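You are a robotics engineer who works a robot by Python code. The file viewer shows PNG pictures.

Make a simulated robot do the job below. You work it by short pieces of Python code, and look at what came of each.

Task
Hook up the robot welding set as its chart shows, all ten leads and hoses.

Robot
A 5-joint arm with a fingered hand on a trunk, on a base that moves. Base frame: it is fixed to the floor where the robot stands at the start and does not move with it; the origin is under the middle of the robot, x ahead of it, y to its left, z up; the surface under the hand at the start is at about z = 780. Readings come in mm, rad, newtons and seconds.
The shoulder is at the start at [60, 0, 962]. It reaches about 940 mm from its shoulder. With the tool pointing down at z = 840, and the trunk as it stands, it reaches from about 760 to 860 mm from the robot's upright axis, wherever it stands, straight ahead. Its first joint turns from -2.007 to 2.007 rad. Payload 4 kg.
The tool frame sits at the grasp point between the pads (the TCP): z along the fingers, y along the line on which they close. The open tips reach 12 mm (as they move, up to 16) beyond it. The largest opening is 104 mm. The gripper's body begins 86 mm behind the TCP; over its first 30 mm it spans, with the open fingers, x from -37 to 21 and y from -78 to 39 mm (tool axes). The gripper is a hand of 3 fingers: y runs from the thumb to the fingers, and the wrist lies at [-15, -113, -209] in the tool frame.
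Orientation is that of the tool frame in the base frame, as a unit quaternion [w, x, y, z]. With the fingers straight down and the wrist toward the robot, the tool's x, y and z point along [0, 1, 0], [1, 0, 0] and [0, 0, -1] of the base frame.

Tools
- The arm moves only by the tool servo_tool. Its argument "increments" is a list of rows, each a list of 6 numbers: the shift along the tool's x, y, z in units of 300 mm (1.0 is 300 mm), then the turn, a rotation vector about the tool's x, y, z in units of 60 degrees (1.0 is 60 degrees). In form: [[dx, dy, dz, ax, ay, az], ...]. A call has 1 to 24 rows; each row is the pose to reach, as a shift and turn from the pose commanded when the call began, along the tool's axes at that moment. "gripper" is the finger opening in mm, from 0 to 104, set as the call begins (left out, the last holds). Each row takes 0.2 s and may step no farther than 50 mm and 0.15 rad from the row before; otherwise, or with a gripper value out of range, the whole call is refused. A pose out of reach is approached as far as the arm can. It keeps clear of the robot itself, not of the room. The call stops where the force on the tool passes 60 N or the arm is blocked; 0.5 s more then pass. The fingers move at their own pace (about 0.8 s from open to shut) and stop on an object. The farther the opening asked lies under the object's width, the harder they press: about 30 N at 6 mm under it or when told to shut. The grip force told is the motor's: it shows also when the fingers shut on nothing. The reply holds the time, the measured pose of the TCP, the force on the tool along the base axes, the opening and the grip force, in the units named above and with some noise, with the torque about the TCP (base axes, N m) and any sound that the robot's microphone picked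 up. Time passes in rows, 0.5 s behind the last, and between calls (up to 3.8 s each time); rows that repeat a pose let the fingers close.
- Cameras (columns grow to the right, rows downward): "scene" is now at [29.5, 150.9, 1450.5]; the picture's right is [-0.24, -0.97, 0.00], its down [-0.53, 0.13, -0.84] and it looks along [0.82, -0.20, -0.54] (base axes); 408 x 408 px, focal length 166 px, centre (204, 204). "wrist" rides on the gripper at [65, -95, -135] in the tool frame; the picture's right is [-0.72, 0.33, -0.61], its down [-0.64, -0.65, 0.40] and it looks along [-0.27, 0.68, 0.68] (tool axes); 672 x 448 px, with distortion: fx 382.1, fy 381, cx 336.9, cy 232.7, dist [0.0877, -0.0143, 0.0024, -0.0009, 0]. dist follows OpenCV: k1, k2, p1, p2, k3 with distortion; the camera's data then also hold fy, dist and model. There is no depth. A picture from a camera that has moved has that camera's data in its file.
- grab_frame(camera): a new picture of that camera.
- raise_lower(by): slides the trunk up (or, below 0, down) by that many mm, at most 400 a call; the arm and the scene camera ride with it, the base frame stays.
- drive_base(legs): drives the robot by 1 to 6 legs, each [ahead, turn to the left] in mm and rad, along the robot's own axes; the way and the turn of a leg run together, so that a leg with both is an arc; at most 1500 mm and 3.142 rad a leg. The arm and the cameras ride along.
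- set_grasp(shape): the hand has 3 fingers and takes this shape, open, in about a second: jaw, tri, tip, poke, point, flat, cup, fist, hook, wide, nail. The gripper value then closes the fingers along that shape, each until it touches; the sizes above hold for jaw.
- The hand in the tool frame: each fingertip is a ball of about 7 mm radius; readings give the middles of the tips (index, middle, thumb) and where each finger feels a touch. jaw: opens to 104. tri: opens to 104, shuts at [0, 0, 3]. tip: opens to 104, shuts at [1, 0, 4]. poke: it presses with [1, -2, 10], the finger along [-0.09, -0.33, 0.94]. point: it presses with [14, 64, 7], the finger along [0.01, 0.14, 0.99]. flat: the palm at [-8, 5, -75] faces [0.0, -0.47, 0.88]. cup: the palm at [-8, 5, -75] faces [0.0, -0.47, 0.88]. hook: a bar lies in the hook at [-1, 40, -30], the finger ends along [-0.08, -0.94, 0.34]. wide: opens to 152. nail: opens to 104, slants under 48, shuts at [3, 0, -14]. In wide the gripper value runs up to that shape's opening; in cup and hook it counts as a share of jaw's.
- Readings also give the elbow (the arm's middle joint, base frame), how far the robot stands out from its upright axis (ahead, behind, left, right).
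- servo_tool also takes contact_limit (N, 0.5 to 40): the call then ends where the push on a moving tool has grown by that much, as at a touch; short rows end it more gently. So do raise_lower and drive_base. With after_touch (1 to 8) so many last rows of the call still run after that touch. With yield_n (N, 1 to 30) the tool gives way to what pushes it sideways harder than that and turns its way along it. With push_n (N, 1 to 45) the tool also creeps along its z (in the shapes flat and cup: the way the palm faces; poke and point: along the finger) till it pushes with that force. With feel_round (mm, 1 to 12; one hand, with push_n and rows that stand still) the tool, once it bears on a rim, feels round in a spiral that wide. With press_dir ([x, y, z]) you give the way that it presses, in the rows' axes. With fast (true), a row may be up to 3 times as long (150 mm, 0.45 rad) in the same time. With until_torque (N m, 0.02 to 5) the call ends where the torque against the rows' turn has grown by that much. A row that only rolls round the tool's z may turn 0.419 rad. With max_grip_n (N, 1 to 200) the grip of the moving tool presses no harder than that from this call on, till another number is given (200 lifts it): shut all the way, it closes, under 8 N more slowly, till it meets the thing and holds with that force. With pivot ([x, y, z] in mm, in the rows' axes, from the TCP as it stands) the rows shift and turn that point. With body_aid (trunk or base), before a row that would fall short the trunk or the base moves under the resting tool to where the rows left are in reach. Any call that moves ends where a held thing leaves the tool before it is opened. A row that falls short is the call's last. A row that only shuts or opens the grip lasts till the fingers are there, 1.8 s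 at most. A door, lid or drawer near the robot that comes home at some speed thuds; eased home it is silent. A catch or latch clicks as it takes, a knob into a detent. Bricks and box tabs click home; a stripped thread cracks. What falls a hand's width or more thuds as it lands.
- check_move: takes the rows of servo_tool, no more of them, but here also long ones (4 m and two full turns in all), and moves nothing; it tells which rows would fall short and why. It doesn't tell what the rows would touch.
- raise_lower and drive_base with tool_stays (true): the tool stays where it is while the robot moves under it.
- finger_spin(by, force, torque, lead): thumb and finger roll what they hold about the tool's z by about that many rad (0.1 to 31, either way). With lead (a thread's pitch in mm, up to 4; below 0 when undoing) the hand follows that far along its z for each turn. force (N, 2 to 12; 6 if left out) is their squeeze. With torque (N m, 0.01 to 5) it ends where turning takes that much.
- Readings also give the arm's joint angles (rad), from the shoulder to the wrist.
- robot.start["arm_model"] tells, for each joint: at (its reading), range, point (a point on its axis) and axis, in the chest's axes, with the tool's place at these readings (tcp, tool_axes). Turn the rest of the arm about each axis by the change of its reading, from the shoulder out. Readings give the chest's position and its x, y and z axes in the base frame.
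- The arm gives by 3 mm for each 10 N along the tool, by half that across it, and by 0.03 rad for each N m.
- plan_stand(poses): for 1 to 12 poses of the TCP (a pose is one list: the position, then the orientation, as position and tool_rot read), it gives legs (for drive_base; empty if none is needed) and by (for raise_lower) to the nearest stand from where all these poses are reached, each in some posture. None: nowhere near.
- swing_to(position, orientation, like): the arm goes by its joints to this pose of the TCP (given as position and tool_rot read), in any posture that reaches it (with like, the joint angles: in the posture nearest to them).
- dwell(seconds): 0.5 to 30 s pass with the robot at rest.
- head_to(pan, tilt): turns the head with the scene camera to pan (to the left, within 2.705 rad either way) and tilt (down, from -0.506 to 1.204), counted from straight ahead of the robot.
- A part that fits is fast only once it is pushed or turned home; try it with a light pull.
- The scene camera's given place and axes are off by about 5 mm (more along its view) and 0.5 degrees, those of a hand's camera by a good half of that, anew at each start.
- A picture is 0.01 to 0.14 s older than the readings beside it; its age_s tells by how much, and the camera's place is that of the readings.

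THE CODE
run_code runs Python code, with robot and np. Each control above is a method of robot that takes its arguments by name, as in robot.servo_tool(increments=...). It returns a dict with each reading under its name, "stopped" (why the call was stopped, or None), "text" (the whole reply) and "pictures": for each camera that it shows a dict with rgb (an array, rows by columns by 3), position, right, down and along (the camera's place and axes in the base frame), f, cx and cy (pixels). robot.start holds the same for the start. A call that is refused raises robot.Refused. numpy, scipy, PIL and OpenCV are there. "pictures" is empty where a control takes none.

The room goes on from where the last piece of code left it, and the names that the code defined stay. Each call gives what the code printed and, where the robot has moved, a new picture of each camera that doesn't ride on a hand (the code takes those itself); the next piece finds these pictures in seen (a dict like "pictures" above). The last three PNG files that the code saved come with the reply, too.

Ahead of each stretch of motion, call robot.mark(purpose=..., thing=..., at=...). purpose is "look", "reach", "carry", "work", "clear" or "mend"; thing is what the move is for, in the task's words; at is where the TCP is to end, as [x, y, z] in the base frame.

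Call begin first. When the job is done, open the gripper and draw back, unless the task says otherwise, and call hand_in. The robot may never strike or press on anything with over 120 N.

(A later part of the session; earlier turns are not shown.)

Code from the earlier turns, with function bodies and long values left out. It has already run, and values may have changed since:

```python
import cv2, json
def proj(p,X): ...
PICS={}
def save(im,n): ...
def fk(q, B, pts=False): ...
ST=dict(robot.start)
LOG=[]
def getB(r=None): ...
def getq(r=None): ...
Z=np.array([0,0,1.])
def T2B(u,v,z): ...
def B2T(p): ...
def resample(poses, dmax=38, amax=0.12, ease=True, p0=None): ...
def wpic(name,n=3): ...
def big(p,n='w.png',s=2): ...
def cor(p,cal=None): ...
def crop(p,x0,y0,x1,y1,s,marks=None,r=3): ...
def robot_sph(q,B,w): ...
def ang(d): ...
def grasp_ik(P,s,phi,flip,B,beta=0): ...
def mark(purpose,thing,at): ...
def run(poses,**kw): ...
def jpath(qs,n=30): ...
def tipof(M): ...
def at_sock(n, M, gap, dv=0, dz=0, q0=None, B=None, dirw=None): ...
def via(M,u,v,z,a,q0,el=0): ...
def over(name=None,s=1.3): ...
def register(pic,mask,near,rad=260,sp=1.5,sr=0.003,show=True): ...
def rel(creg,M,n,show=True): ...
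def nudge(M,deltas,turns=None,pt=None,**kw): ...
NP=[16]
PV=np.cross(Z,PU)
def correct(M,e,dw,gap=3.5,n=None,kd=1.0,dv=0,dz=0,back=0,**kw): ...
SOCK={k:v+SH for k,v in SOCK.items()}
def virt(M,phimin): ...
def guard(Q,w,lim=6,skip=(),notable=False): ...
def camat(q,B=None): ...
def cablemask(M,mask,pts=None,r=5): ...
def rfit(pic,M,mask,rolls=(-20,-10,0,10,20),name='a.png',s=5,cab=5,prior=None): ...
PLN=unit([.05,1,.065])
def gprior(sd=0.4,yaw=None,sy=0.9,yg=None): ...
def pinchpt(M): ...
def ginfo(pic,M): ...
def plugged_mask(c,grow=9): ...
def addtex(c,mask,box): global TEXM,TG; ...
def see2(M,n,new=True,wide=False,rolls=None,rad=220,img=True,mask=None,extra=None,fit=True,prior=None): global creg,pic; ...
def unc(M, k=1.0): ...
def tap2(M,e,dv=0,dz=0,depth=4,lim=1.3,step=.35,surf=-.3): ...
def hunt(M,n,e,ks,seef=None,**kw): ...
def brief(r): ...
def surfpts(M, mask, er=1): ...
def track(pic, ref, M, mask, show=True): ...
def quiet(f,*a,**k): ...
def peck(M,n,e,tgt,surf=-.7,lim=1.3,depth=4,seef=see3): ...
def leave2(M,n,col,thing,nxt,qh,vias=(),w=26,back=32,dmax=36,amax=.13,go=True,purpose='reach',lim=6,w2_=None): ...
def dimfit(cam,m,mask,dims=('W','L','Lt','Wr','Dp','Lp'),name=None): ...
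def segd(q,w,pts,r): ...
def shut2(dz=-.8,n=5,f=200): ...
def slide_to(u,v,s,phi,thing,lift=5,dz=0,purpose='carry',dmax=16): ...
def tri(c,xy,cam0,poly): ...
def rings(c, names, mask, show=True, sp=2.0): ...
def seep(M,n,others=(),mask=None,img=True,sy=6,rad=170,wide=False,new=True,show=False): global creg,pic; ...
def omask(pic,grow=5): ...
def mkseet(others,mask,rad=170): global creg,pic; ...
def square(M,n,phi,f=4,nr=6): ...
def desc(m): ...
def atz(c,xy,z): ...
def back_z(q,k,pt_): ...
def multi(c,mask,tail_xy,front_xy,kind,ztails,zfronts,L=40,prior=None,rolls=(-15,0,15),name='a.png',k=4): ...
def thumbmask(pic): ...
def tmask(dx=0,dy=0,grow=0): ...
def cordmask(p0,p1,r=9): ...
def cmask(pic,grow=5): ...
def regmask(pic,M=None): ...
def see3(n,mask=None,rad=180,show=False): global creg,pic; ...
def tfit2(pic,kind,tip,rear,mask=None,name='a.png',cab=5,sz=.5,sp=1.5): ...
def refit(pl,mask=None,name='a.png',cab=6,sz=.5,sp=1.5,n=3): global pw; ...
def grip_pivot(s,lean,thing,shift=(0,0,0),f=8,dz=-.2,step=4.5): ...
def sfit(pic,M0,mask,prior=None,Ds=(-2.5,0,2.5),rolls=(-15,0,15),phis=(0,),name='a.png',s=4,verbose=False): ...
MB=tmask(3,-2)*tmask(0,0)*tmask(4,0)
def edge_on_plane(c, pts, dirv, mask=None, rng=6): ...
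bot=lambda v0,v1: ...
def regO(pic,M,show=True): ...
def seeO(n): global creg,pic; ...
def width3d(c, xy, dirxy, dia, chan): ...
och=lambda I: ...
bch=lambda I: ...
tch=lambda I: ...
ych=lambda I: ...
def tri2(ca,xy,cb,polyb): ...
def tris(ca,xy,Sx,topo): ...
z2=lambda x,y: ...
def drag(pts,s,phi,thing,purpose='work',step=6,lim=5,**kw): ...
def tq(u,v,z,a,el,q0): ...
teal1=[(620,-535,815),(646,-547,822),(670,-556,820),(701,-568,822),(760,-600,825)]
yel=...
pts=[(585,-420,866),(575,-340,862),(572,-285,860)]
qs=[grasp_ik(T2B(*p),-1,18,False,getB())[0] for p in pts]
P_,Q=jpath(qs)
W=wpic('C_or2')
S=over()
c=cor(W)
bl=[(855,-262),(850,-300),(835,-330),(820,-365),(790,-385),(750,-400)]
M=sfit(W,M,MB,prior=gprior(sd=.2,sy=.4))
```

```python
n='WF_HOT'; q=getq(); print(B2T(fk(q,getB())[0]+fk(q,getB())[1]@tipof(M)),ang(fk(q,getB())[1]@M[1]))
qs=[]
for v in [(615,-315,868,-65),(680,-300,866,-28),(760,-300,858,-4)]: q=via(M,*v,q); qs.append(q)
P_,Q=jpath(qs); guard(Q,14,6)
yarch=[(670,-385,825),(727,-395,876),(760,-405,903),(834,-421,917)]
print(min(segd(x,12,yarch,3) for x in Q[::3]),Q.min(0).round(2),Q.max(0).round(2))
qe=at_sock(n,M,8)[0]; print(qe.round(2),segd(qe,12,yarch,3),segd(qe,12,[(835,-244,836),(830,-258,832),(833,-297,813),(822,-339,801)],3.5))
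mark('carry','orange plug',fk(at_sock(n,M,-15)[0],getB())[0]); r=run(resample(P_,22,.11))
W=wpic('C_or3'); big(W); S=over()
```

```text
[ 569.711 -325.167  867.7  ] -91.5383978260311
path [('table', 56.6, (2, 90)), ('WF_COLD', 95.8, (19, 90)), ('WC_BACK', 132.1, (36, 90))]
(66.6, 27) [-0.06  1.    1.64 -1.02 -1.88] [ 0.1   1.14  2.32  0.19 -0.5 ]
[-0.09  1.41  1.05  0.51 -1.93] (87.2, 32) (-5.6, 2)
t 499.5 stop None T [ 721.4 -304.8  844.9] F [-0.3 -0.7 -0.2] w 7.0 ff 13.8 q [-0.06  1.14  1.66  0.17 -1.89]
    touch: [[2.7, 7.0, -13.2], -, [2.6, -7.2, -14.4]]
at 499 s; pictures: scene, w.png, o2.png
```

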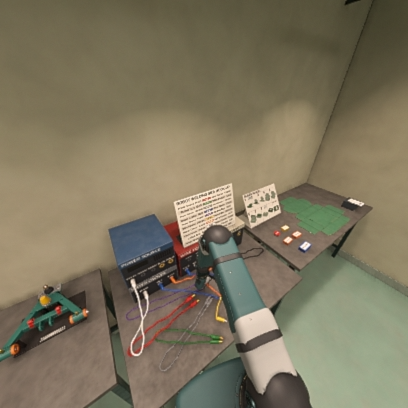

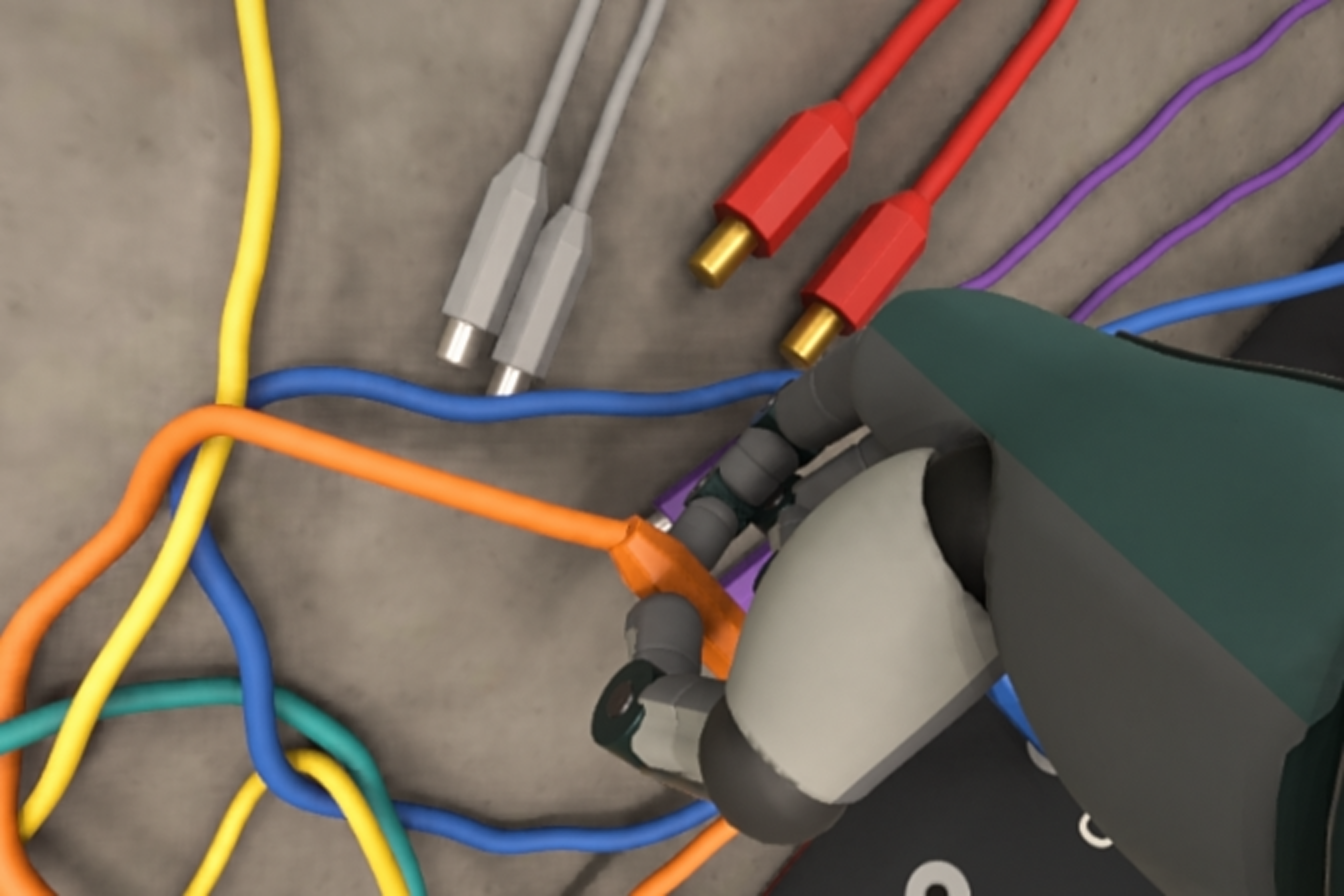

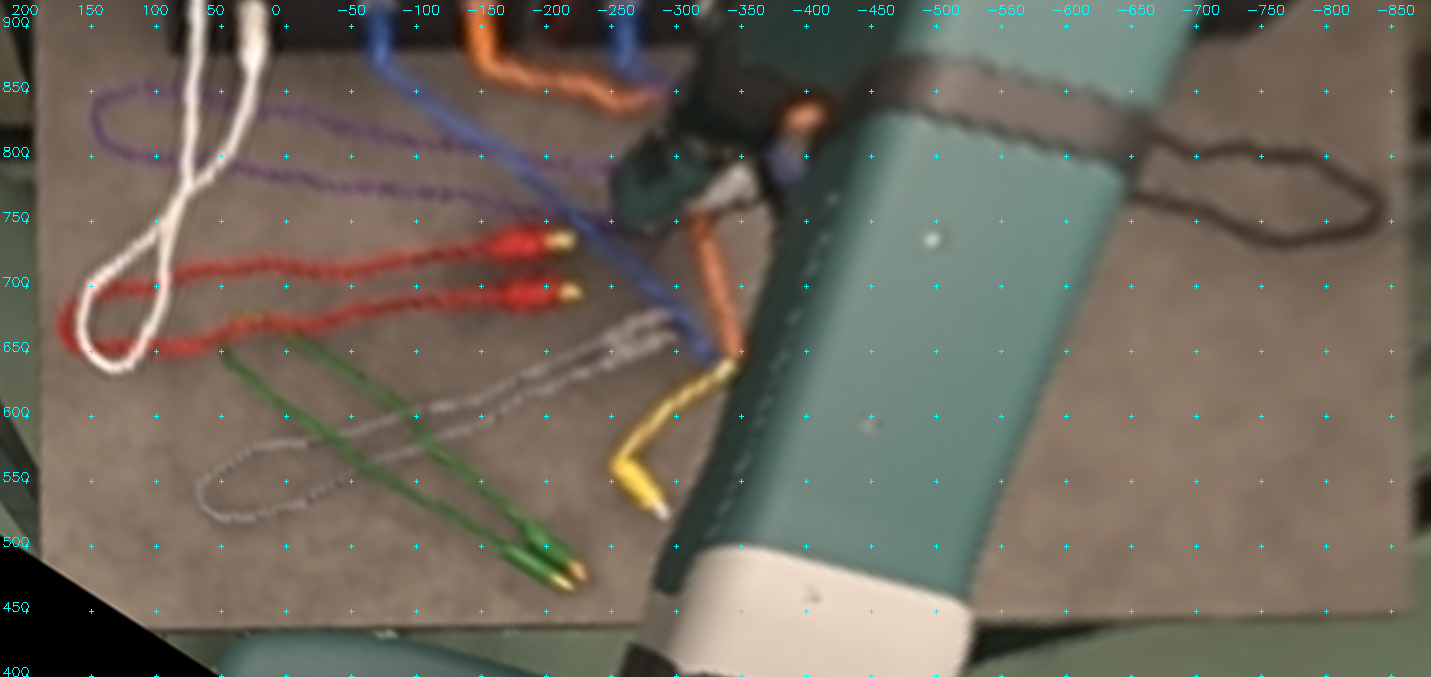

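```python
M=sfit(W,M,MB*cordmask((620,535),(450,485),9),prior=gprior(sd=.2,sy=.4))
qe=at_sock(n,M,8)[0]; qs=[at_sock(n,M,60,0,14,q0=qe)[0],at_sock(n,M,25,0,5,q0=qe)[0],qe]
P_,Q=jpath(qs); guard(Q,12,3)
r=run(resample(P_,8,.08),contact_limit=4.5)
NP[0]+=1; pic=wpic('V%d'%NP[0],5); big(pic)
```

```text
[(np.float64(0.79), [-38.9, -0.3, -6.4]), (np.float64(0.8), [-38.8, -0.2, -6.3]), (np.float64(0.85), [-38.3, -0.2, -6.3]), (np.float64(0.86), [-38.3, -0.2, -6.4])]
   cost 0.8   A [  2.9  -1.  -13.5] D 26.9 phi 9.9 yaw -1.2 tip [-38.9  -0.3  -6.3]
path [('WF_COLD', 4.0, (21, 90)), ('WF', 20.0, (50, 90)), ('table', 36.5, (2, 90))]
t 504.8 stop None T [ 834.1 -318.3  824.6] F [-3.8  0.6 -0.5] w 6.9 ff 25.0 q [-0.09  1.41  1.04  0.54 -1.91]
    touch: [[2.9, 7.1, -13.2], -, [2.2, -7.8, -15.3]]
at 505 s; pictures: scene, a.png, w.png
```

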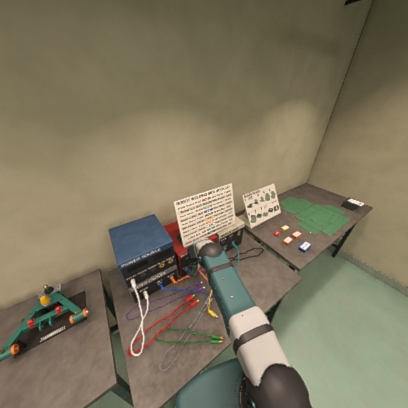

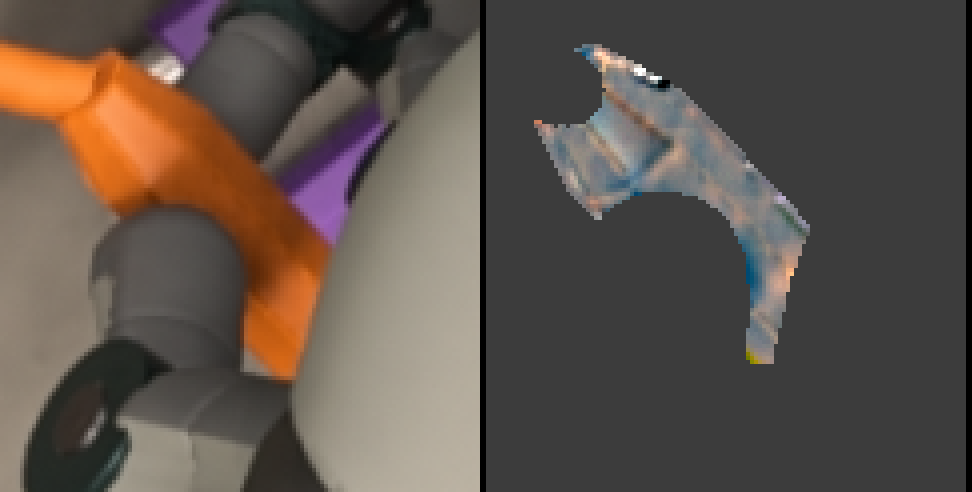

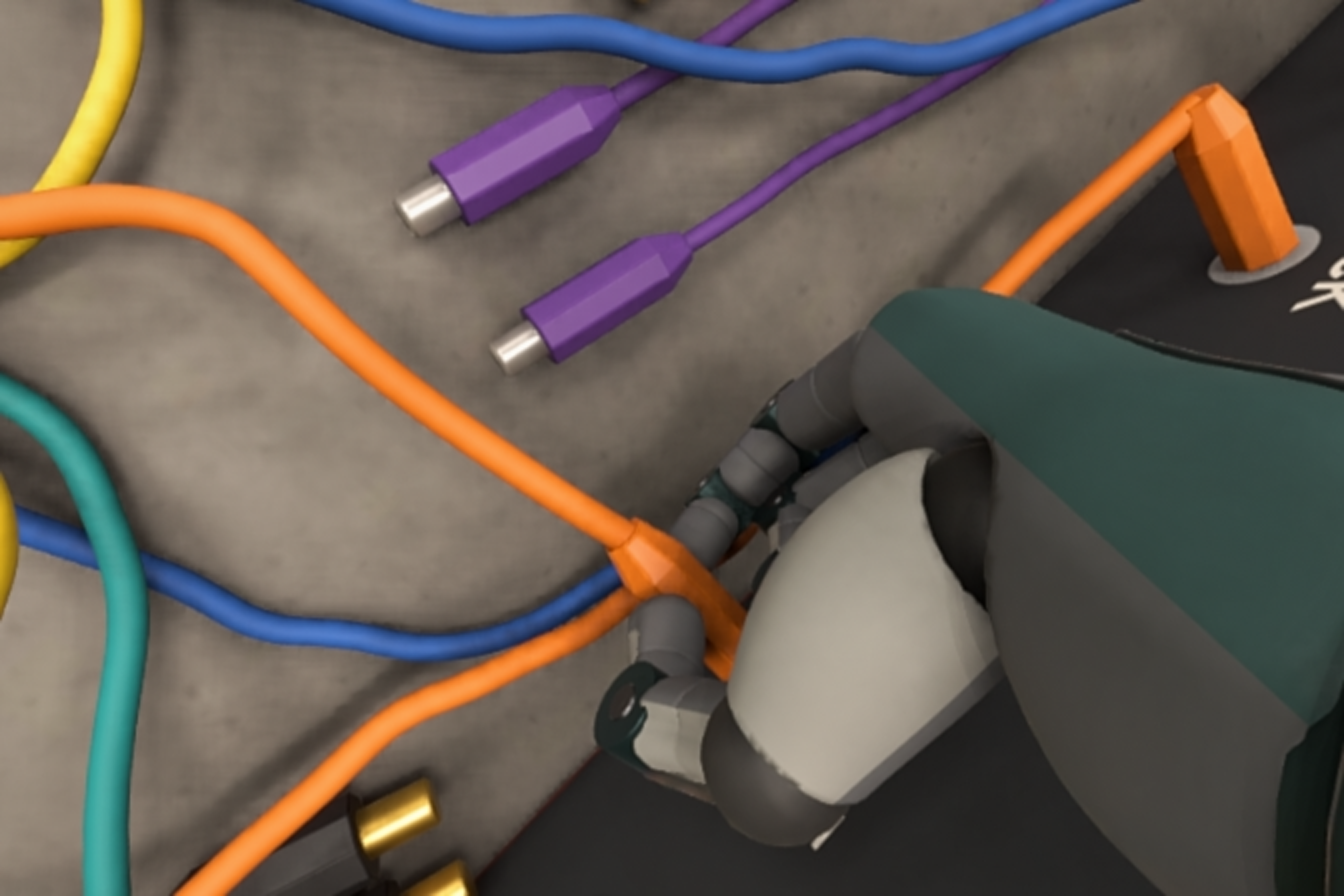

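```python
MT_=MB*cordmask((628,535),(450,420),9)*cordmask((630,597),(540,655),9)*cordmask((612,575),(520,630),9)
M=sfit(pic,M,MT_,prior=gprior(sd=.2,sy=.4),phis=(0,5))
creg=register(pic,regmask(pic,M),SOCK[n],rad=260); rel(cor(pic),M,n); p,R,e=rel(creg,M,n)
cr=rings(cor(pic),['WC_BACK'],regmask(pic,M)); rel(cr,M,n)
print(unc(M)); print(segd(getq(),8,[(835,-244,836),(830,-258,832),(833,-297,813),(822,-339,801)],3.5))
```

```text
[(np.float64(0.65), [-39.6, -0.3, -7.1]), (np.float64(0.65), [-39.5, -0.3, -7.0]), (np.float64(0.65), [-39.6, -0.3, -7.1]), (np.float64(0.65), [-39.5, -0.2, -7.1])]
   cost 0.66   A [  2.9  -1.  -13.5] D 27.5 phi 8.4 yaw -1.3 tip [-39.6  -0.3  -7.2]
reg [ 2.6 -0.5  0.1] [-0.01  0.   -0.03] sd [0.6 0.9 0.7] 419 1.8
   tip(depth,left,up) [-7.5  1.9  0.4] dir [1.1 1.4]
   tip(depth,left,up) [-4.9  1.4  0.4] dir [1.  1.4]
   ring WC_BACK [ 1.9 -1.1  0.5] -0.22 3.6
   shift [ 1.78 -1.01  0.49] sd [0.75 1.57 1.14]
   tip(depth,left,up) [-5.7  0.9  0.9] dir [1.1 1.4]
[ 0.023  0.014 -1.074]
(-2.9, 2)
at 505 s; pictures: a.png
```

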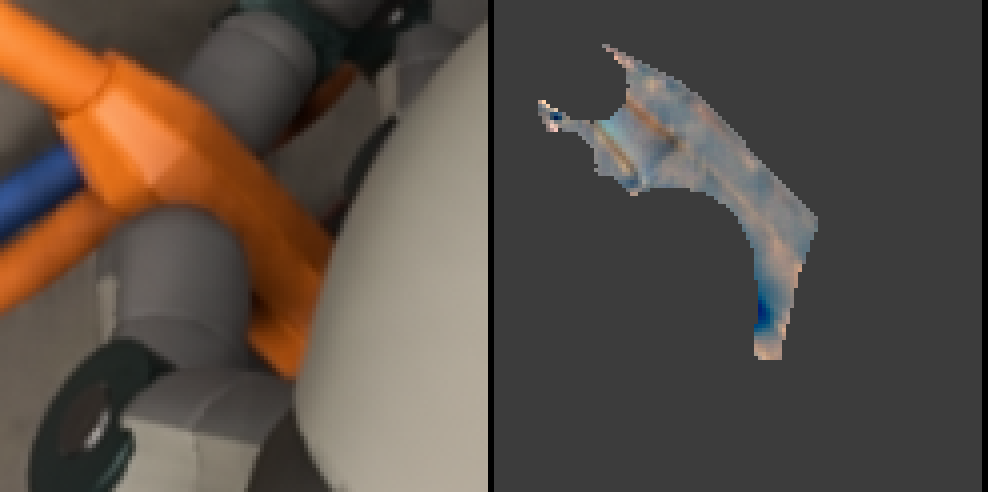

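```python
for nm in ('C_or1','C_or2','C_or3'):
    p_=PICS[nm]; c_=register(p_,regmask(p_,M),SOCK[n],rad=400)
c_=rings(cor(PICS['C_or2']),['WF_HOT','WF_GAS','WF_POWER','WF_COLD'],regmask(PICS['C_or2'],M))
save(cv2.resize(np.clip(pic['rgb'].astype(float)*2.5,0,255).astype(np.uint8)*regmask(pic,M)[...,None].astype(np.uint8),None,fx=2,fy=2),'a.png')
```

```text
reg [-0.6 -1.6  0.4] [-0.07  0.07 -0.03] sd [0.4 0.1 0.2] 5579 2.3
reg [2.2 0.8 0.7] [-0.01 -0.04 -0.23] sd [0.1 0.  0. ] 10488 2.4
reg [ 3.1  0.  -1.6] [ 0.22  0.06 -0.01] sd [0.7 0.3 0.5] 463 2.7
   ring WF_HOT [0.8 1.4 1.1] -0.05 3.9
   ring WF_GAS [1.  1.3 1.1] -0.06 4.7
   ring WF_POWER [0.6 1.2 1.1] 0.03 2.5
   ring WF_COLD [ 0.6  4.1 -0.1] 0.01 0.5
   shift [-2.17  3.    1.52] sd [1.44 0.31 0.46]
at 505 s; pictures: a.png
```

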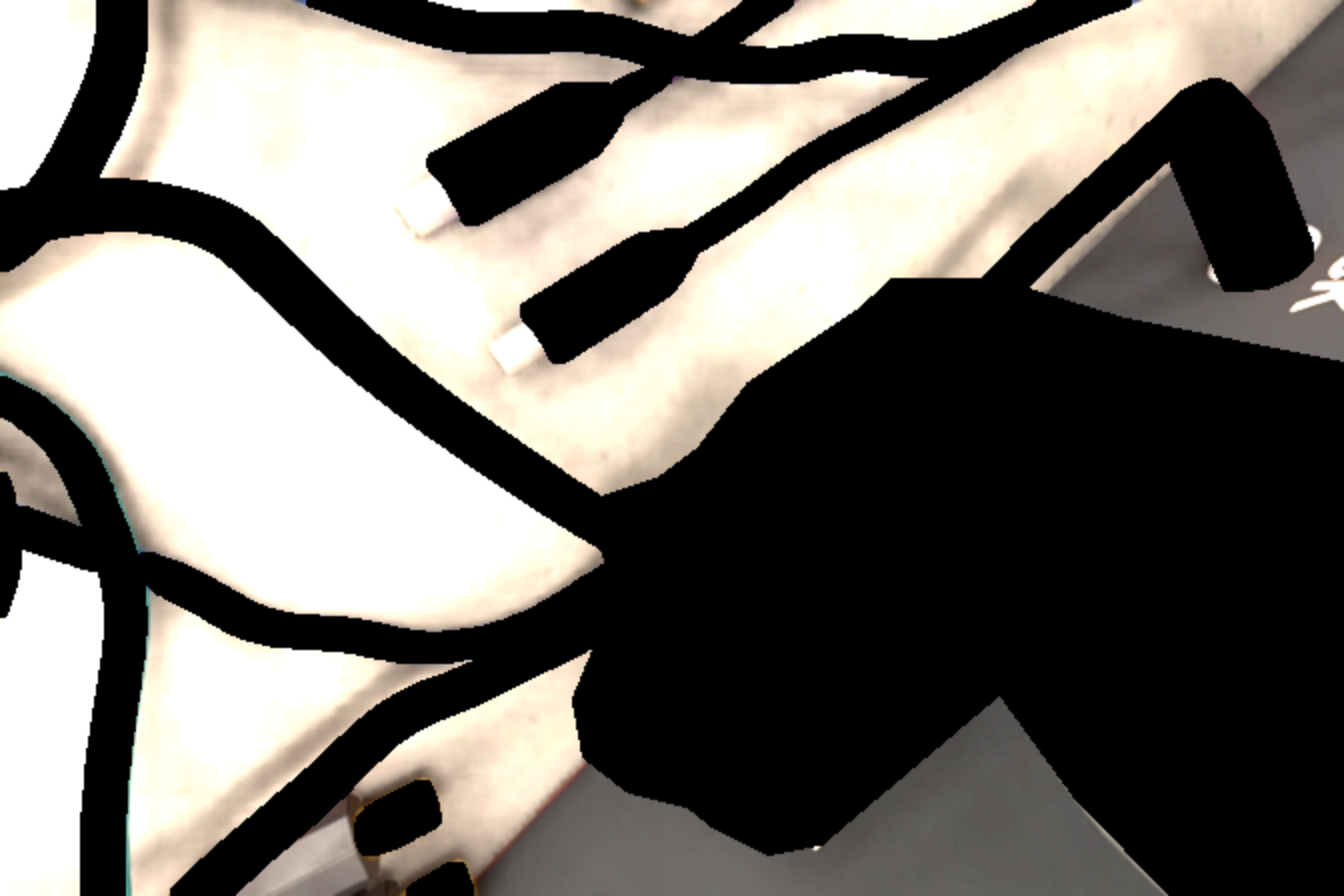

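```python
REF=[pic,M]; d=R@M[1]; dw=np.degrees([d@PV,d[2]]); TAPS=[]
correct(M,e,dw,gap=2.3)
robot_t=ST['t']; M,e,dw=see3(n,rad=260,show=True); print(B2T(ST['ft_force']))
```

```text
t 505.5 stop None T [ 836.  -317.3  824.8] F [-4.   0.6 -0.1] w 6.7 ff 30.2 q [-0.09  1.43  0.98  0.59 -1.89]
    touch: [[3.2, 7.1, -13.0], -, [2.0, -8.2, -14.0]]
    [('WF_COLD', 5.4, 21), ('WF', 15.9, 50)]
   track [-0.51 -0.51  0.68  0.79] res 1.04 tip [-39.1  -0.3  -7.3]
reg [ 2.7 -0.3  0.8] [ 0.01 -0.   -0.02] sd [0.8 1.4 1. ] 418 1.5
   tip(depth,left,up) [-4.5 -0.5  0.7] dir [-0.4 -0.7]
[-3.985  0.606 -0.1  ]
at 505 s; pictures: scene
```

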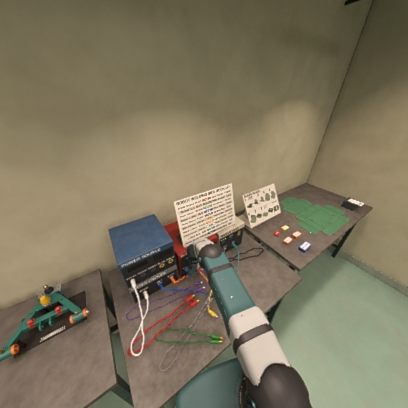

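```python
s3=lambda n:see3(n,rad=260)
M,e,dw=s3(n); M,e,dw,ok=peck(M,n,e,(0,0),surf=-.4,lim=1.8,seef=s3); print(ok,B2T(ST['ft_force']).round(1)); big(pic)
```

```text
track [-0.52 -0.51  0.72  0.88] res 1.06 tip [-39.1  -0.3  -7.3]
   tip(depth,left,up) [-4.5 -0.4  0.7] dir [-0.4 -0.8]
    stopped in row 2:  ff 30.5
   track [-0.53 -0.55  0.82  1.12] res 0.99 tip [-39.1  -0.3  -7.2]
   tip(depth,left,up) [-3.7  0.4 -0.1] dir [ 0.  -0.8]
False [-3.9  0.9  0.9]
at 506 s; pictures: scene, w.png
```

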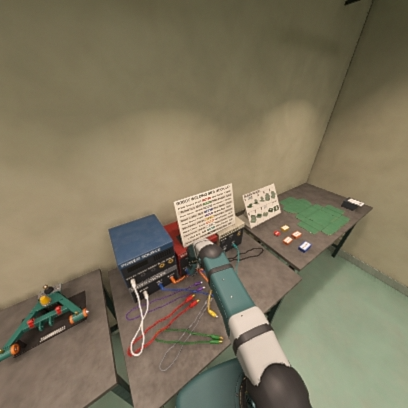

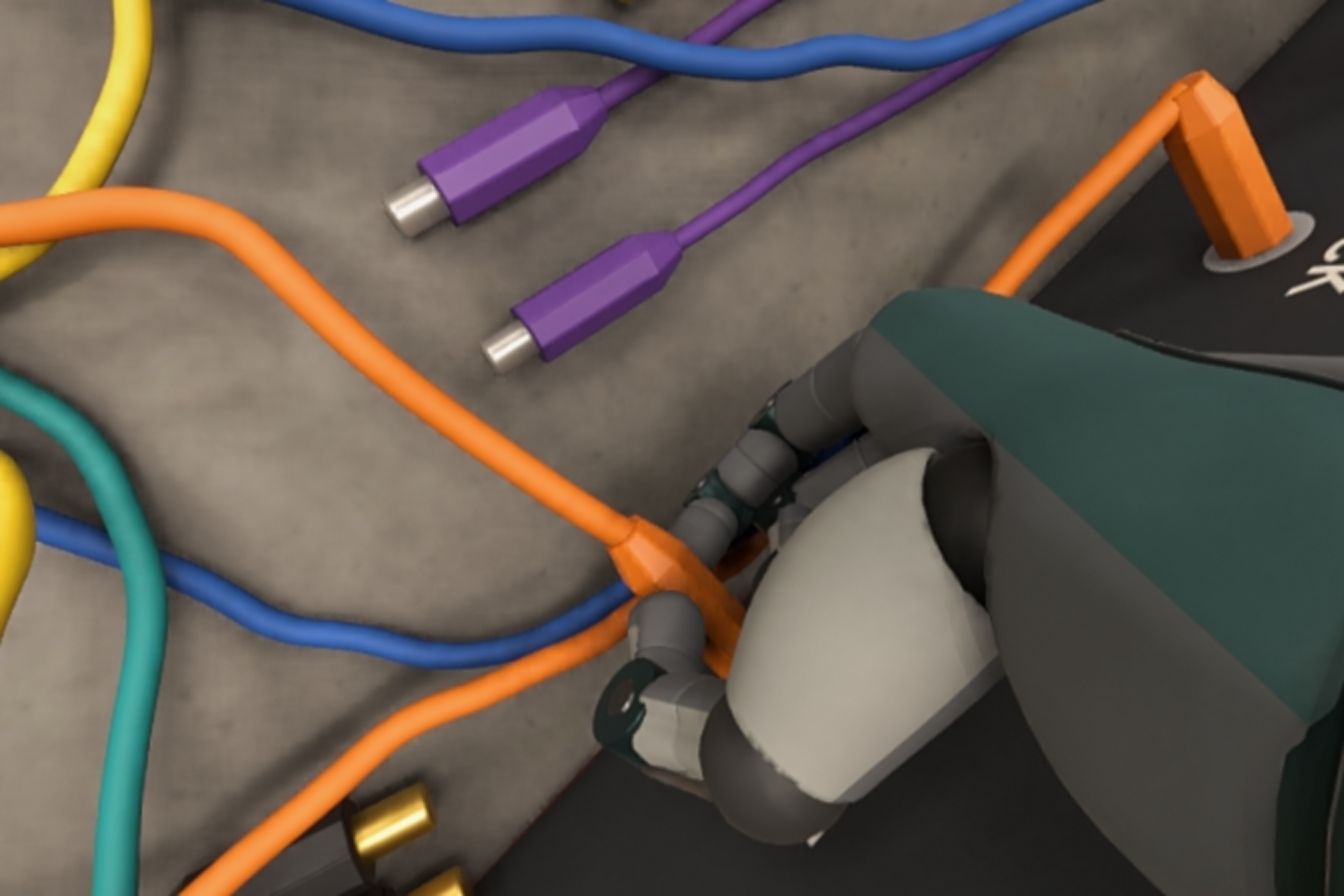

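```python
M,e,dw,ok=peck(M,n,e,(0,0),surf=-.4,lim=3,seef=s3); print(ok,B2T(ST['ft_force']).round(1),B2T(ST['wrist_torque']).round(2)); print(ST['text'])
```

```text
stopped in row 5:  ff 29.9
   track [-0.53 -0.54  0.82  1.1 ] res 0.99 tip [-39.1  -0.3  -7.2]
   tip(depth,left,up) [-2.7  0.8 -1.1] dir [-0.1 -1. ]
False [-5.2 -0.2  0.3] [ 0.12 -0.05  0.27]
t: 507.9
position: [891.8, -78.0, 823.2]
tool_rot: [0.116, -0.151, 0.928, -0.32]
ft_force: [-5.0, -1.6, 0.3]
wrist_torque: [0.13, -0.02, 0.27]
gripper_width: 6.7
finger_force: 29.9
shape: nail
fingertips: [[2.9, 9.7, -13.1], [-9.0, -1.6, -58.7], [2.4, -12.2, -15.9]]
touch: [[2.8, 6.9, -12.9], -, [1.4, -8.0, -14.5]]
joint angles: [-0.093, 1.445, 0.0, 0.963, 0.0, 0.609, -1.895]
elbow: [600.1, -50.9, 1298.2]
joints allow a turn about the tool's z of: [0.0, 0.0]
trunk travel left (down, up): [-803.0, 187.0]
robot x, y, heading: [198.5, -60.4, -0.056]
stands out: [716.0, 286.0, 326.0, 326.0]
chest position: [197.5, -58.9, 1290.3]
chest axes: [[0.9984, -0.0561, 0.0005], [0.0561, 0.9984, 0.0001], [-0.0005, -0.0001, 1.0]]
head pan, tilt: [-0.241, 0.574]
stops so far: 1, the hardest at 66 N
stopped in row 5: the force on the tool changed by as much as was asked; the commanded pose now lies on the row's line, as far along as the tool got
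at 508 s; pictures: scene
```

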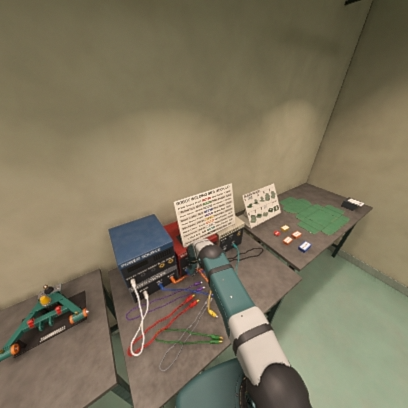

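```python
Sx=robot_sph(getq(),getB(),8); T=B2T(Sx[:,:3]); 
for i in range(0,26): print(i,T[i].round(0),Sx[i,3].round(1))
cc=cor(pic)
for xy in [(830,455),(612,600),(520,645),(430,655)]: print(xy,[atz(cc,xy,z) for z in (800,815,830)])
print(proj(cc,np.array([T2B(834,-244,836)]))*2)
save(crop(pic,300,190,460,330,6),'a.png')
```

```text
0 [ 833. -301.  827.] 7.5
1 [ 831. -294.  826.] 8.0
2 [ 829. -287.  825.] 8.5
3 [ 829. -287.  825.] 8.5
4 [ 827. -280.  827.] 9.0
5 [ 825. -273.  829.] 9.5
6 [ 823. -266.  832.] 10.0
7 [ 823. -266.  832.] 10.0
8 [ 821. -263.  839.] 10.8
9 [ 819. -260.  846.] 11.5
10 [ 817. -258.  853.] 12.2
11 [ 815. -255.  860.] 13.0
12 [ 839. -289.  866.] 8.0
13 [ 840. -291.  858.] 8.2
14 [ 842. -294.  851.] 8.5
15 [ 842. -294.  851.] 8.5
16 [ 842. -288.  845.] 8.8
17 [ 843. -282.  839.] 9.2
18 [ 843. -275.  833.] 9.5
19 [ 843. -275.  833.] 10.0
20 [ 843. -270.  840.] 10.8
21 [ 843. -264.  848.] 11.5
22 [ 843. -258.  855.] 12.2
23 [ 843. -252.  863.] 13.0
24 [ 833. -317.  841.] 8.0
25 [ 833. -320.  848.] 8.7
(830, 455) [(np.float64(857.0), np.float64(-250.0), np.float64(800.0)), (np.float64(848.0), np.float64(-255.0), np.float64(815.0)), (np.float64(839.0), np.float64(-260.0), np.float64(830.0))]
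(612, 600) [(np.float64(840.0), np.float64(-322.0), np.float64(800.0)), (np.float64(832.0), np.float64(-321.0), np.float64(815.0)), (np.float64(825.0), np.float64(-320.0), np.float64(830.0))]
(520, 645) [(np.float64(830.0), np.float64(-346.0), np.float64(800.0)), (np.float64(824.0), np.float64(-343.0), np.float64(815.0)), (np.float64(817.0), np.float64(-341.0), np.float64(830.0))]
(430, 655) [(np.float64(815.0), np.float64(-362.0), np.float64(800.0)), (np.float64(810.0), np.float64(-358.0), np.float64(815.0)), (np.float64(804.0), np.float64(-354.0), np.float64(830.0))]
[[876.294 395.573]]
at 508 s; pictures: a.png
```

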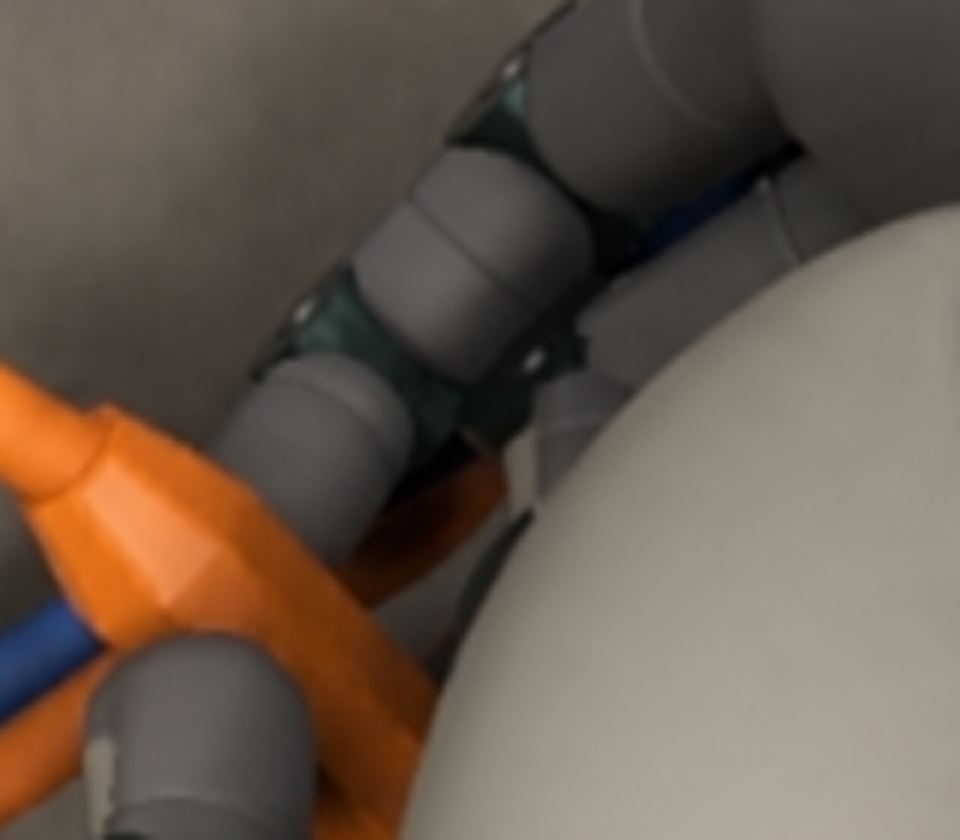

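```python
for r in LOG[-8:]: print(r['t'],B2T(r['position']).round(1),B2T(r['ft_force']).round(1),B2T(r['wrist_torque']).round(2),r['finger_force'])
mh=regmask(pic,M)
for cam in (cor(pic),creg):
    for a,b in ((-400,-340),(-180,-60)):
        o=edge_on_plane(cam,bot(a,b),Z,mh); print(a,b,len(o),np.median(o[:,2]).round(2))
c2=register(PICS['C_or2'],regmask(PICS['C_or2'],M),SOCK[n],rad=400); o=edge_on_plane(c2,bot(-400,-200),Z,regmask(PICS['C_or2'],M)); print(o.round(1))
```

```text
483.1 [ 611.8 -629.9  774.1] [-1.6  0.7  1.2] [-0.06 -0.02  0.  ] 13.4
486.0 [ 591.8 -511.2  853.2] [ 0.8 -0.6 -1.1] [-0.04  0.02  0.01] 20.6
495.3 [ 572.1 -289.7  849.5] [ 0.3 -1.5 -0.1] [ 0.    0.01 -0.01] 29.9
499.5 [ 721.4 -304.8  844.9] [-0.3 -0.7 -0.2] [ 0.05 -0.01  0.01] 13.8
504.8 [ 834.1 -318.3  824.6] [-3.8  0.6 -0.5] [0.03 0.   0.12] 25.0
505.5 [ 836.  -317.3  824.8] [-4.   0.6 -0.1] [ 0.04 -0.06  0.17] 30.2
506.5 [ 837.2 -316.5  823.7] [-3.9  0.9  0.9] [ 0.   -0.03  0.18] 30.5
507.9 [ 837.  -317.4  823.2] [-5.2 -0.2  0.3] [ 0.12 -0.05  0.27] 29.9
-400 -340 12 -4.53
-180 -60 18 -4.84
-400 -340 12 0.84
-180 -60 17 0.59
reg [2.2 0.8 0.7] [-0.01 -0.04 -0.23] sd [0.1 0.  0. ] 10488 2.4
[[-212.1  784.    -0.9    2. ]
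 [-209.1  784.    -0.8    2.1]]
at 508 s; pictures: none, as the robot has not moved
```

```python
Mv=virt(M,15.5); p,R,e=rel(creg,Mv,n); d=R@Mv[1]; dw=np.degrees([d@PV,d[2]])
correct(Mv,e,dw,gap=2.5,n=3)
print(B2T(ST['wrist_torque']).round(2)); M,e,dw=s3(n)
```

```text
tip(depth,left,up) [-2.7  0.8 -1.1] dir [-4.  -5.8]
t 508.9 stop None T [ 841.4 -320.7  822. ] F [-2.   1.5  0.6] w 6.7 ff 30.1 q [-0.09  1.4   1.11  0.41 -1.96]
    touch: [[2.7, 6.2, -13.0], -, [1.3, -7.9, -14.5]]
    [('WF_COLD', 2.1, 22), ('WF', 25.8, 36)]
[ 0.05 -0.05  0.13]
   track [-0.45 -0.31 -0.13 -1.4 ] res 1.54 tip [-39.3  -0.3  -7.7]
   tip(depth,left,up) [-0.9  0.6  1.7] dir [4.3 5.5]
at 509 s; pictures: scene
```

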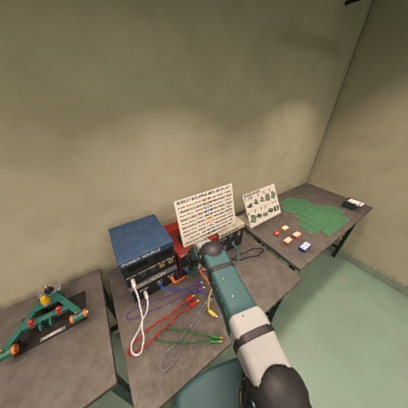

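```python
M,e,dw=s3(n); M,e,dw,ok=peck(M,n,e,(0,0),surf=-.4,lim=2.5,seef=s3); print(ok,B2T(ST['ft_force']).round(1),B2T(ST['wrist_torque']).round(2)); big(pic)
```

```text
track [-0.45 -0.31 -0.16 -1.45] res 1.54 tip [-39.2  -0.3  -7.7]
   tip(depth,left,up) [-0.9  0.6  1.7] dir [4.3 5.5]
   track [-0.49 -0.35 -0.11 -1.53] res 1.46 tip [-39.2  -0.3  -7.7]
   tip(depth,left,up) [-1.9 -0.4 -2.5] dir [4.1 5.5]
    None ff 30.0
   track [-0.23 -0.66 -1.53 -1.01] res 1.6 tip [-39.7  -0.2  -9. ]
   tip(depth,left,up) [1.2 0.4 2.1] dir [5.  6.4]
True [-4.7 -0.2  0.9] [ 0.04 -0.01  0.13]
at 512 s; pictures: scene, w.png
```

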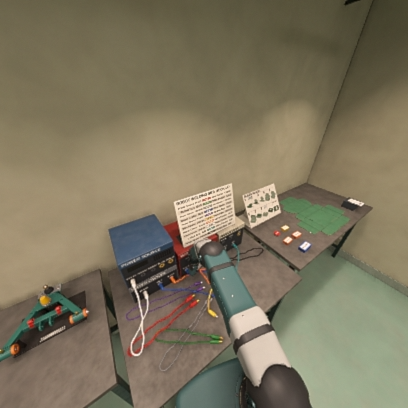

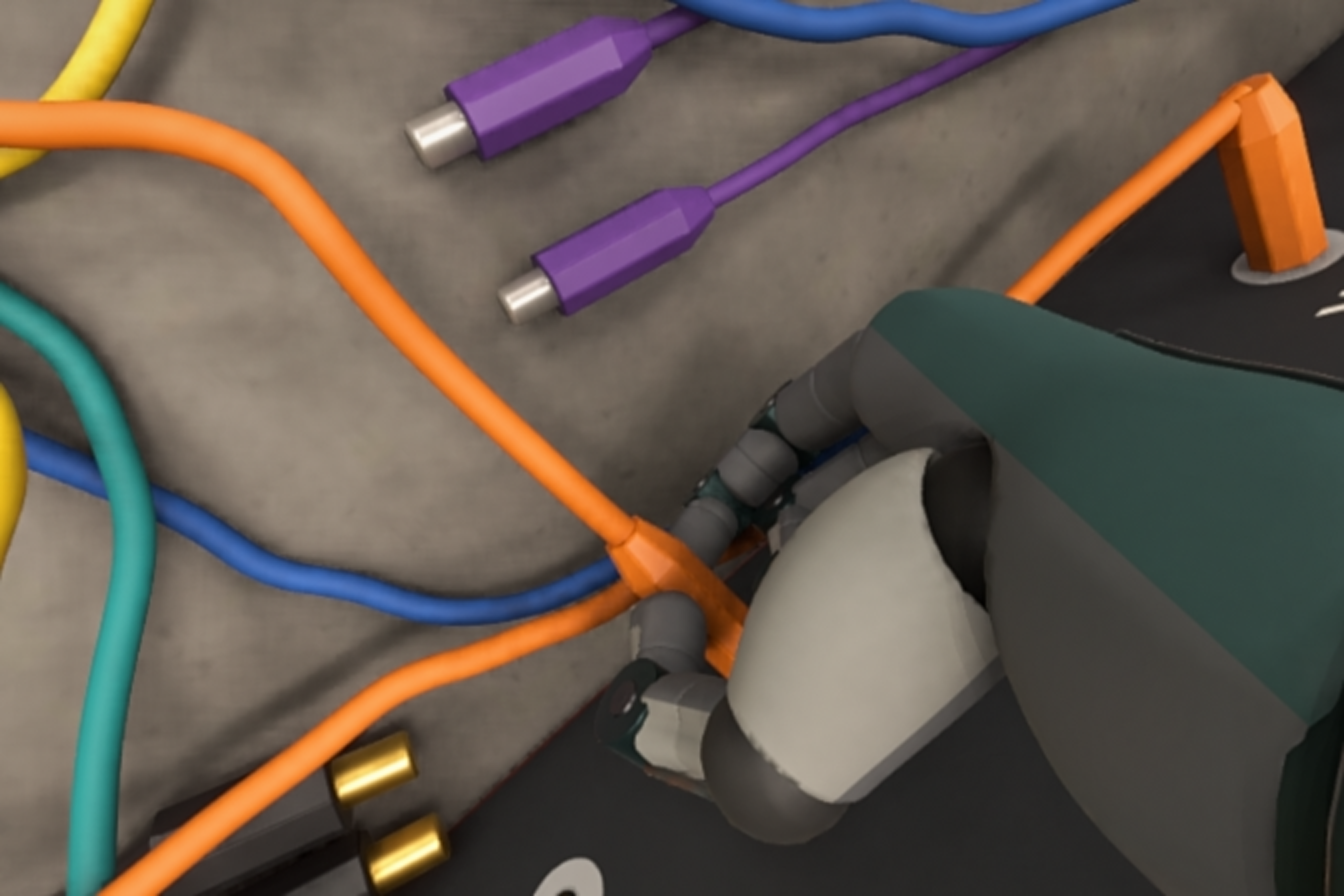

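```python
for k in range(NP[0]-7,NP[0]+1):
    p_=PICS.get('V%d'%k)
    if p_ is None: continue
    c_=register(p_,regmask(p_,M),SOCK[n],rad=260,show=False); sh_=B2T(c_['position']-cor(p_)['position'])
    print(k,p_['read']['t'],sh_.round(1),rel(cor(p_),M,n,False)[2].round(1),rel(c_,M,n,False)[2].round(1))
mh=regmask(pic,M); cr=rings(cor(pic),['WC_BACK','WF_GAS'],mh,sp=3); rel(cr,M,n)
for cam in (creg,cr):
    for a,b in ((-400,-340),(-180,-60)):
        o=edge_on_plane(cam,bot(a,b),Z,mh); print(a,b,len(o),np.median(o[:,2]).round(2) if len(o) else '')
```

```text
138 505.5 [ 2.7 -0.3  0.8] [-6.9  1.1  1.2] [-4.2  0.8  2. ]
139 505.5 [ 2.7 -0.2  0.8] [-6.9  1.1  1.2] [-4.2  0.8  2. ]
140 506.5 [ 1.6 -0.7 -0.2] [-5.   2.4  1.4] [-3.4  1.7  1.2]
141 507.9 [ 2.8 -0.5  0.9] [-5.3  2.7 -0.6] [-2.4  2.1  0.3]
142 508.9 [2.7 0.5 1.1] [-3.6  1.2  1.5] [-0.9  1.6  2.7]
143 508.9 [2.7 0.5 1.1] [-3.6  1.2  1.5] [-0.9  1.6  2.7]
144 509.8 [ 3.7  0.2 -0. ] [-5.5  0.5 -1.4] [-1.8  0.6 -1.5]
145 512.1 [3.1 0.4 0.2] [-1.9  0.1  1.9] [1.2 0.4 2.1]
   ring WC_BACK [ 1.9 -0.6  1.2] 0.11 4.4
   ring WF_GAS [1.8 0.5 1.6] -0.21 1.8
   shift [2.54 0.14 0.72] sd [0.42 0.33 0.43]
   tip(depth,left,up) [0.7 0.3 2.6] dir [5.1 6.5]
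-400 -340 13 0.01
-180 -60 0 
-400 -340 13 -0.03
-180 -60 0
at 512 s; pictures: none, as the robot has not moved
```

```python
def s4(n):
    global pic,creg
    NP[0]+=1; pic=wpic('V%d'%NP[0],5); M=track(pic,REF[0],REF[1],MT_,True); c=cor(pic)
    creg=dict(c,position=c['position']+SH0); p,R,e=rel(creg,M,n); d=R@M[1]; return M,e,np.degrees([d@PV,d[2]])
SH0=T2B(2.7,.1,.6)
M,e,dw=s4(n)
nudge(M,[(-2.2,0,0),(-2.4,-e[1],-e[2]-.2)])
M,e,dw=s4(n); cr=rings(cor(pic),['WC_BACK','WF_GAS'],regmask(pic,M),sp=3); _=rel(cr,M,n)
```

```text
track [-0.24 -0.67 -1.54 -0.99] res 1.59 tip [-39.7  -0.2  -9.1]
   tip(depth,left,up) [0.8 0.2 2.5] dir [5.1 6.5]
t 512.9 stop None T [ 842.8 -321.4  819.1] F [-2.9  0.5  0.7] w 6.5 ff 30.5 q [-0.09  1.4   1.09  0.41 -1.96]
    touch: [[3.6, 6.9, -12.9], -, [1.8, -7.2, -14.8]]
   track [-0.46 -0.72 -1.13 -0.89] res 1.63 tip [-39.4  -0.2  -8.8]
   tip(depth,left,up) [-0.  -0.1  0.6] dir [4.8 6.2]
   ring WF_GAS [1.6 0.8 1.3] 0.08 2.0
   shift [1.57 0.76 1.28] sd [2.24 0.47 2.01]
   tip(depth,left,up) [-1.2  0.6  1.3] dir [4.8 6.2]
at 513 s; pictures: scene
```

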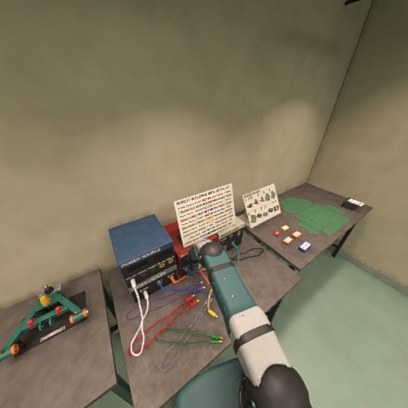

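```python
nudge(M,[(0,0,-.5)]+[(k,0,-.5) for k in np.arange(.5,4.6,.5)],contact_limit=3)
M,e,dw=s4(n); print(B2T(ST['wrist_torque']).round(2))
```

```text
t 514.7 stop stopped in row 7: the force on the tool changed by as much a T [ 841.9 -320.3  820. ] F [-3.  -1.5  1.2] w 6.5 ff 30.0 q [-0.09  1.41  1.08  0.42 -1.96]
    touch: [[3.3, 7.8, -13.6], -, [2.1, -8.1, -15.3]]
   track [-1.17 -0.66  0.22 -0.37] res 1.49 tip [-38.6  -0.3  -7.9]
   tip(depth,left,up) [-0.2  0.8 -1.6] dir [4.  5.2]
[ 0.08 -0.05  0.13]
at 515 s; pictures: scene
```

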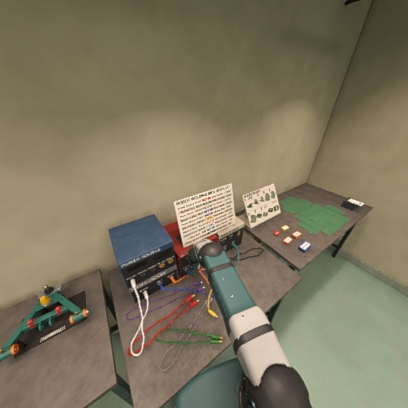

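```python
big(pic)
print([(r['t'],r['gripper_width']) for r in LOG if r.get('heard') and 'snap' in str(r.get('heard'))])
mk2=MB*cordmask((628,535),(490,410),8)
for k in (NP[0]-1,NP[0]):
  p_=PICS['V%d'%k]
  for pr_ in (gprior(sd=.2,sy=.4),gprior(sd=.5,sy=5)):
    m=sfit(p_,M,mk2*cordmask((628,594),(540,640),7)*cordmask((610,572),(520,610),7),prior=pr_,Ds=(0,),rolls=(-10,0,10),s=7); c=cor(p_); rel(dict(c,position=c['position']+SH0),m,n)
    print('roll',np.degrees(np.arcsin(m[2]@PLN)).round(1))
```

```text
[(68.8, 8.3), (150.1, 6.0), (190.3, 6.2), (237.8, 8.6), (281.4, 11.3), (323.7, 1.9), (370.8, 8.4), (435.9, 7.7)]
    [(np.float64(0.67), [-39.4, -0.1, -8.7]), (np.float64(0.67), [-39.5, -0.1, -8.7]), (np.float64(0.67), [-39.5, -0.2, -8.9])]
   cost 0.67   A [  2.8  -1.1 -14.4] D 27.1 phi 7.5 yaw -1.1 tip [-39.5  -0.2  -8.8]
   tip(depth,left,up) [ 0.  -0.1  0.6] dir [4.9 6. ]
roll 3.6
    [(np.float64(0.65), [-38.6, 0.8, -7.6]), (np.float64(0.65), [-38.7, 0.7, -7.9]), (np.float64(0.65), [-38.6, 0.7, -7.8])]
   cost 0.64   A [  2.7  -1.3 -14.6] D 25.9 phi 11.6 yaw 2.5 tip [-37.7   2.   -6.2]
   tip(depth,left,up) [-0.9 -0.4 -3. ] dir [4.6 0.7]
roll 3.7
    [(np.float64(0.61), [-38.5, -0.3, -7.5]), (np.float64(0.61), [-38.5, -0.3, -7.5]), (np.float64(0.61), [-38.5, -0.4, -7.6])]
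   cost 0.61   A [  2.8  -1.1 -14.2] D 26.4 phi 9.1 yaw -1.2 tip [-38.6  -0.4  -7.6]
   tip(depth,left,up) [-0.1  0.6 -1.7] dir [3.8 4.9]
roll 3.7
    [(np.float64(0.6), [-38.6, -1.2, -8.6]), (np.float64(0.6), [-38.7, -1.2, -8.6]), (np.float64(0.6), [-38.6, -1.2, -8.6])]
   cost 0.6   A [  2.7  -1.4 -14.6] D 26.3 phi 8.3 yaw -1.9 tip [-38.6  -1.2  -8.5]
   tip(depth,left,up) [-0.3  0.6 -0.5] dir [3.8 5.9]
roll 3.6
at 515 s; pictures: w.png, a.png
```

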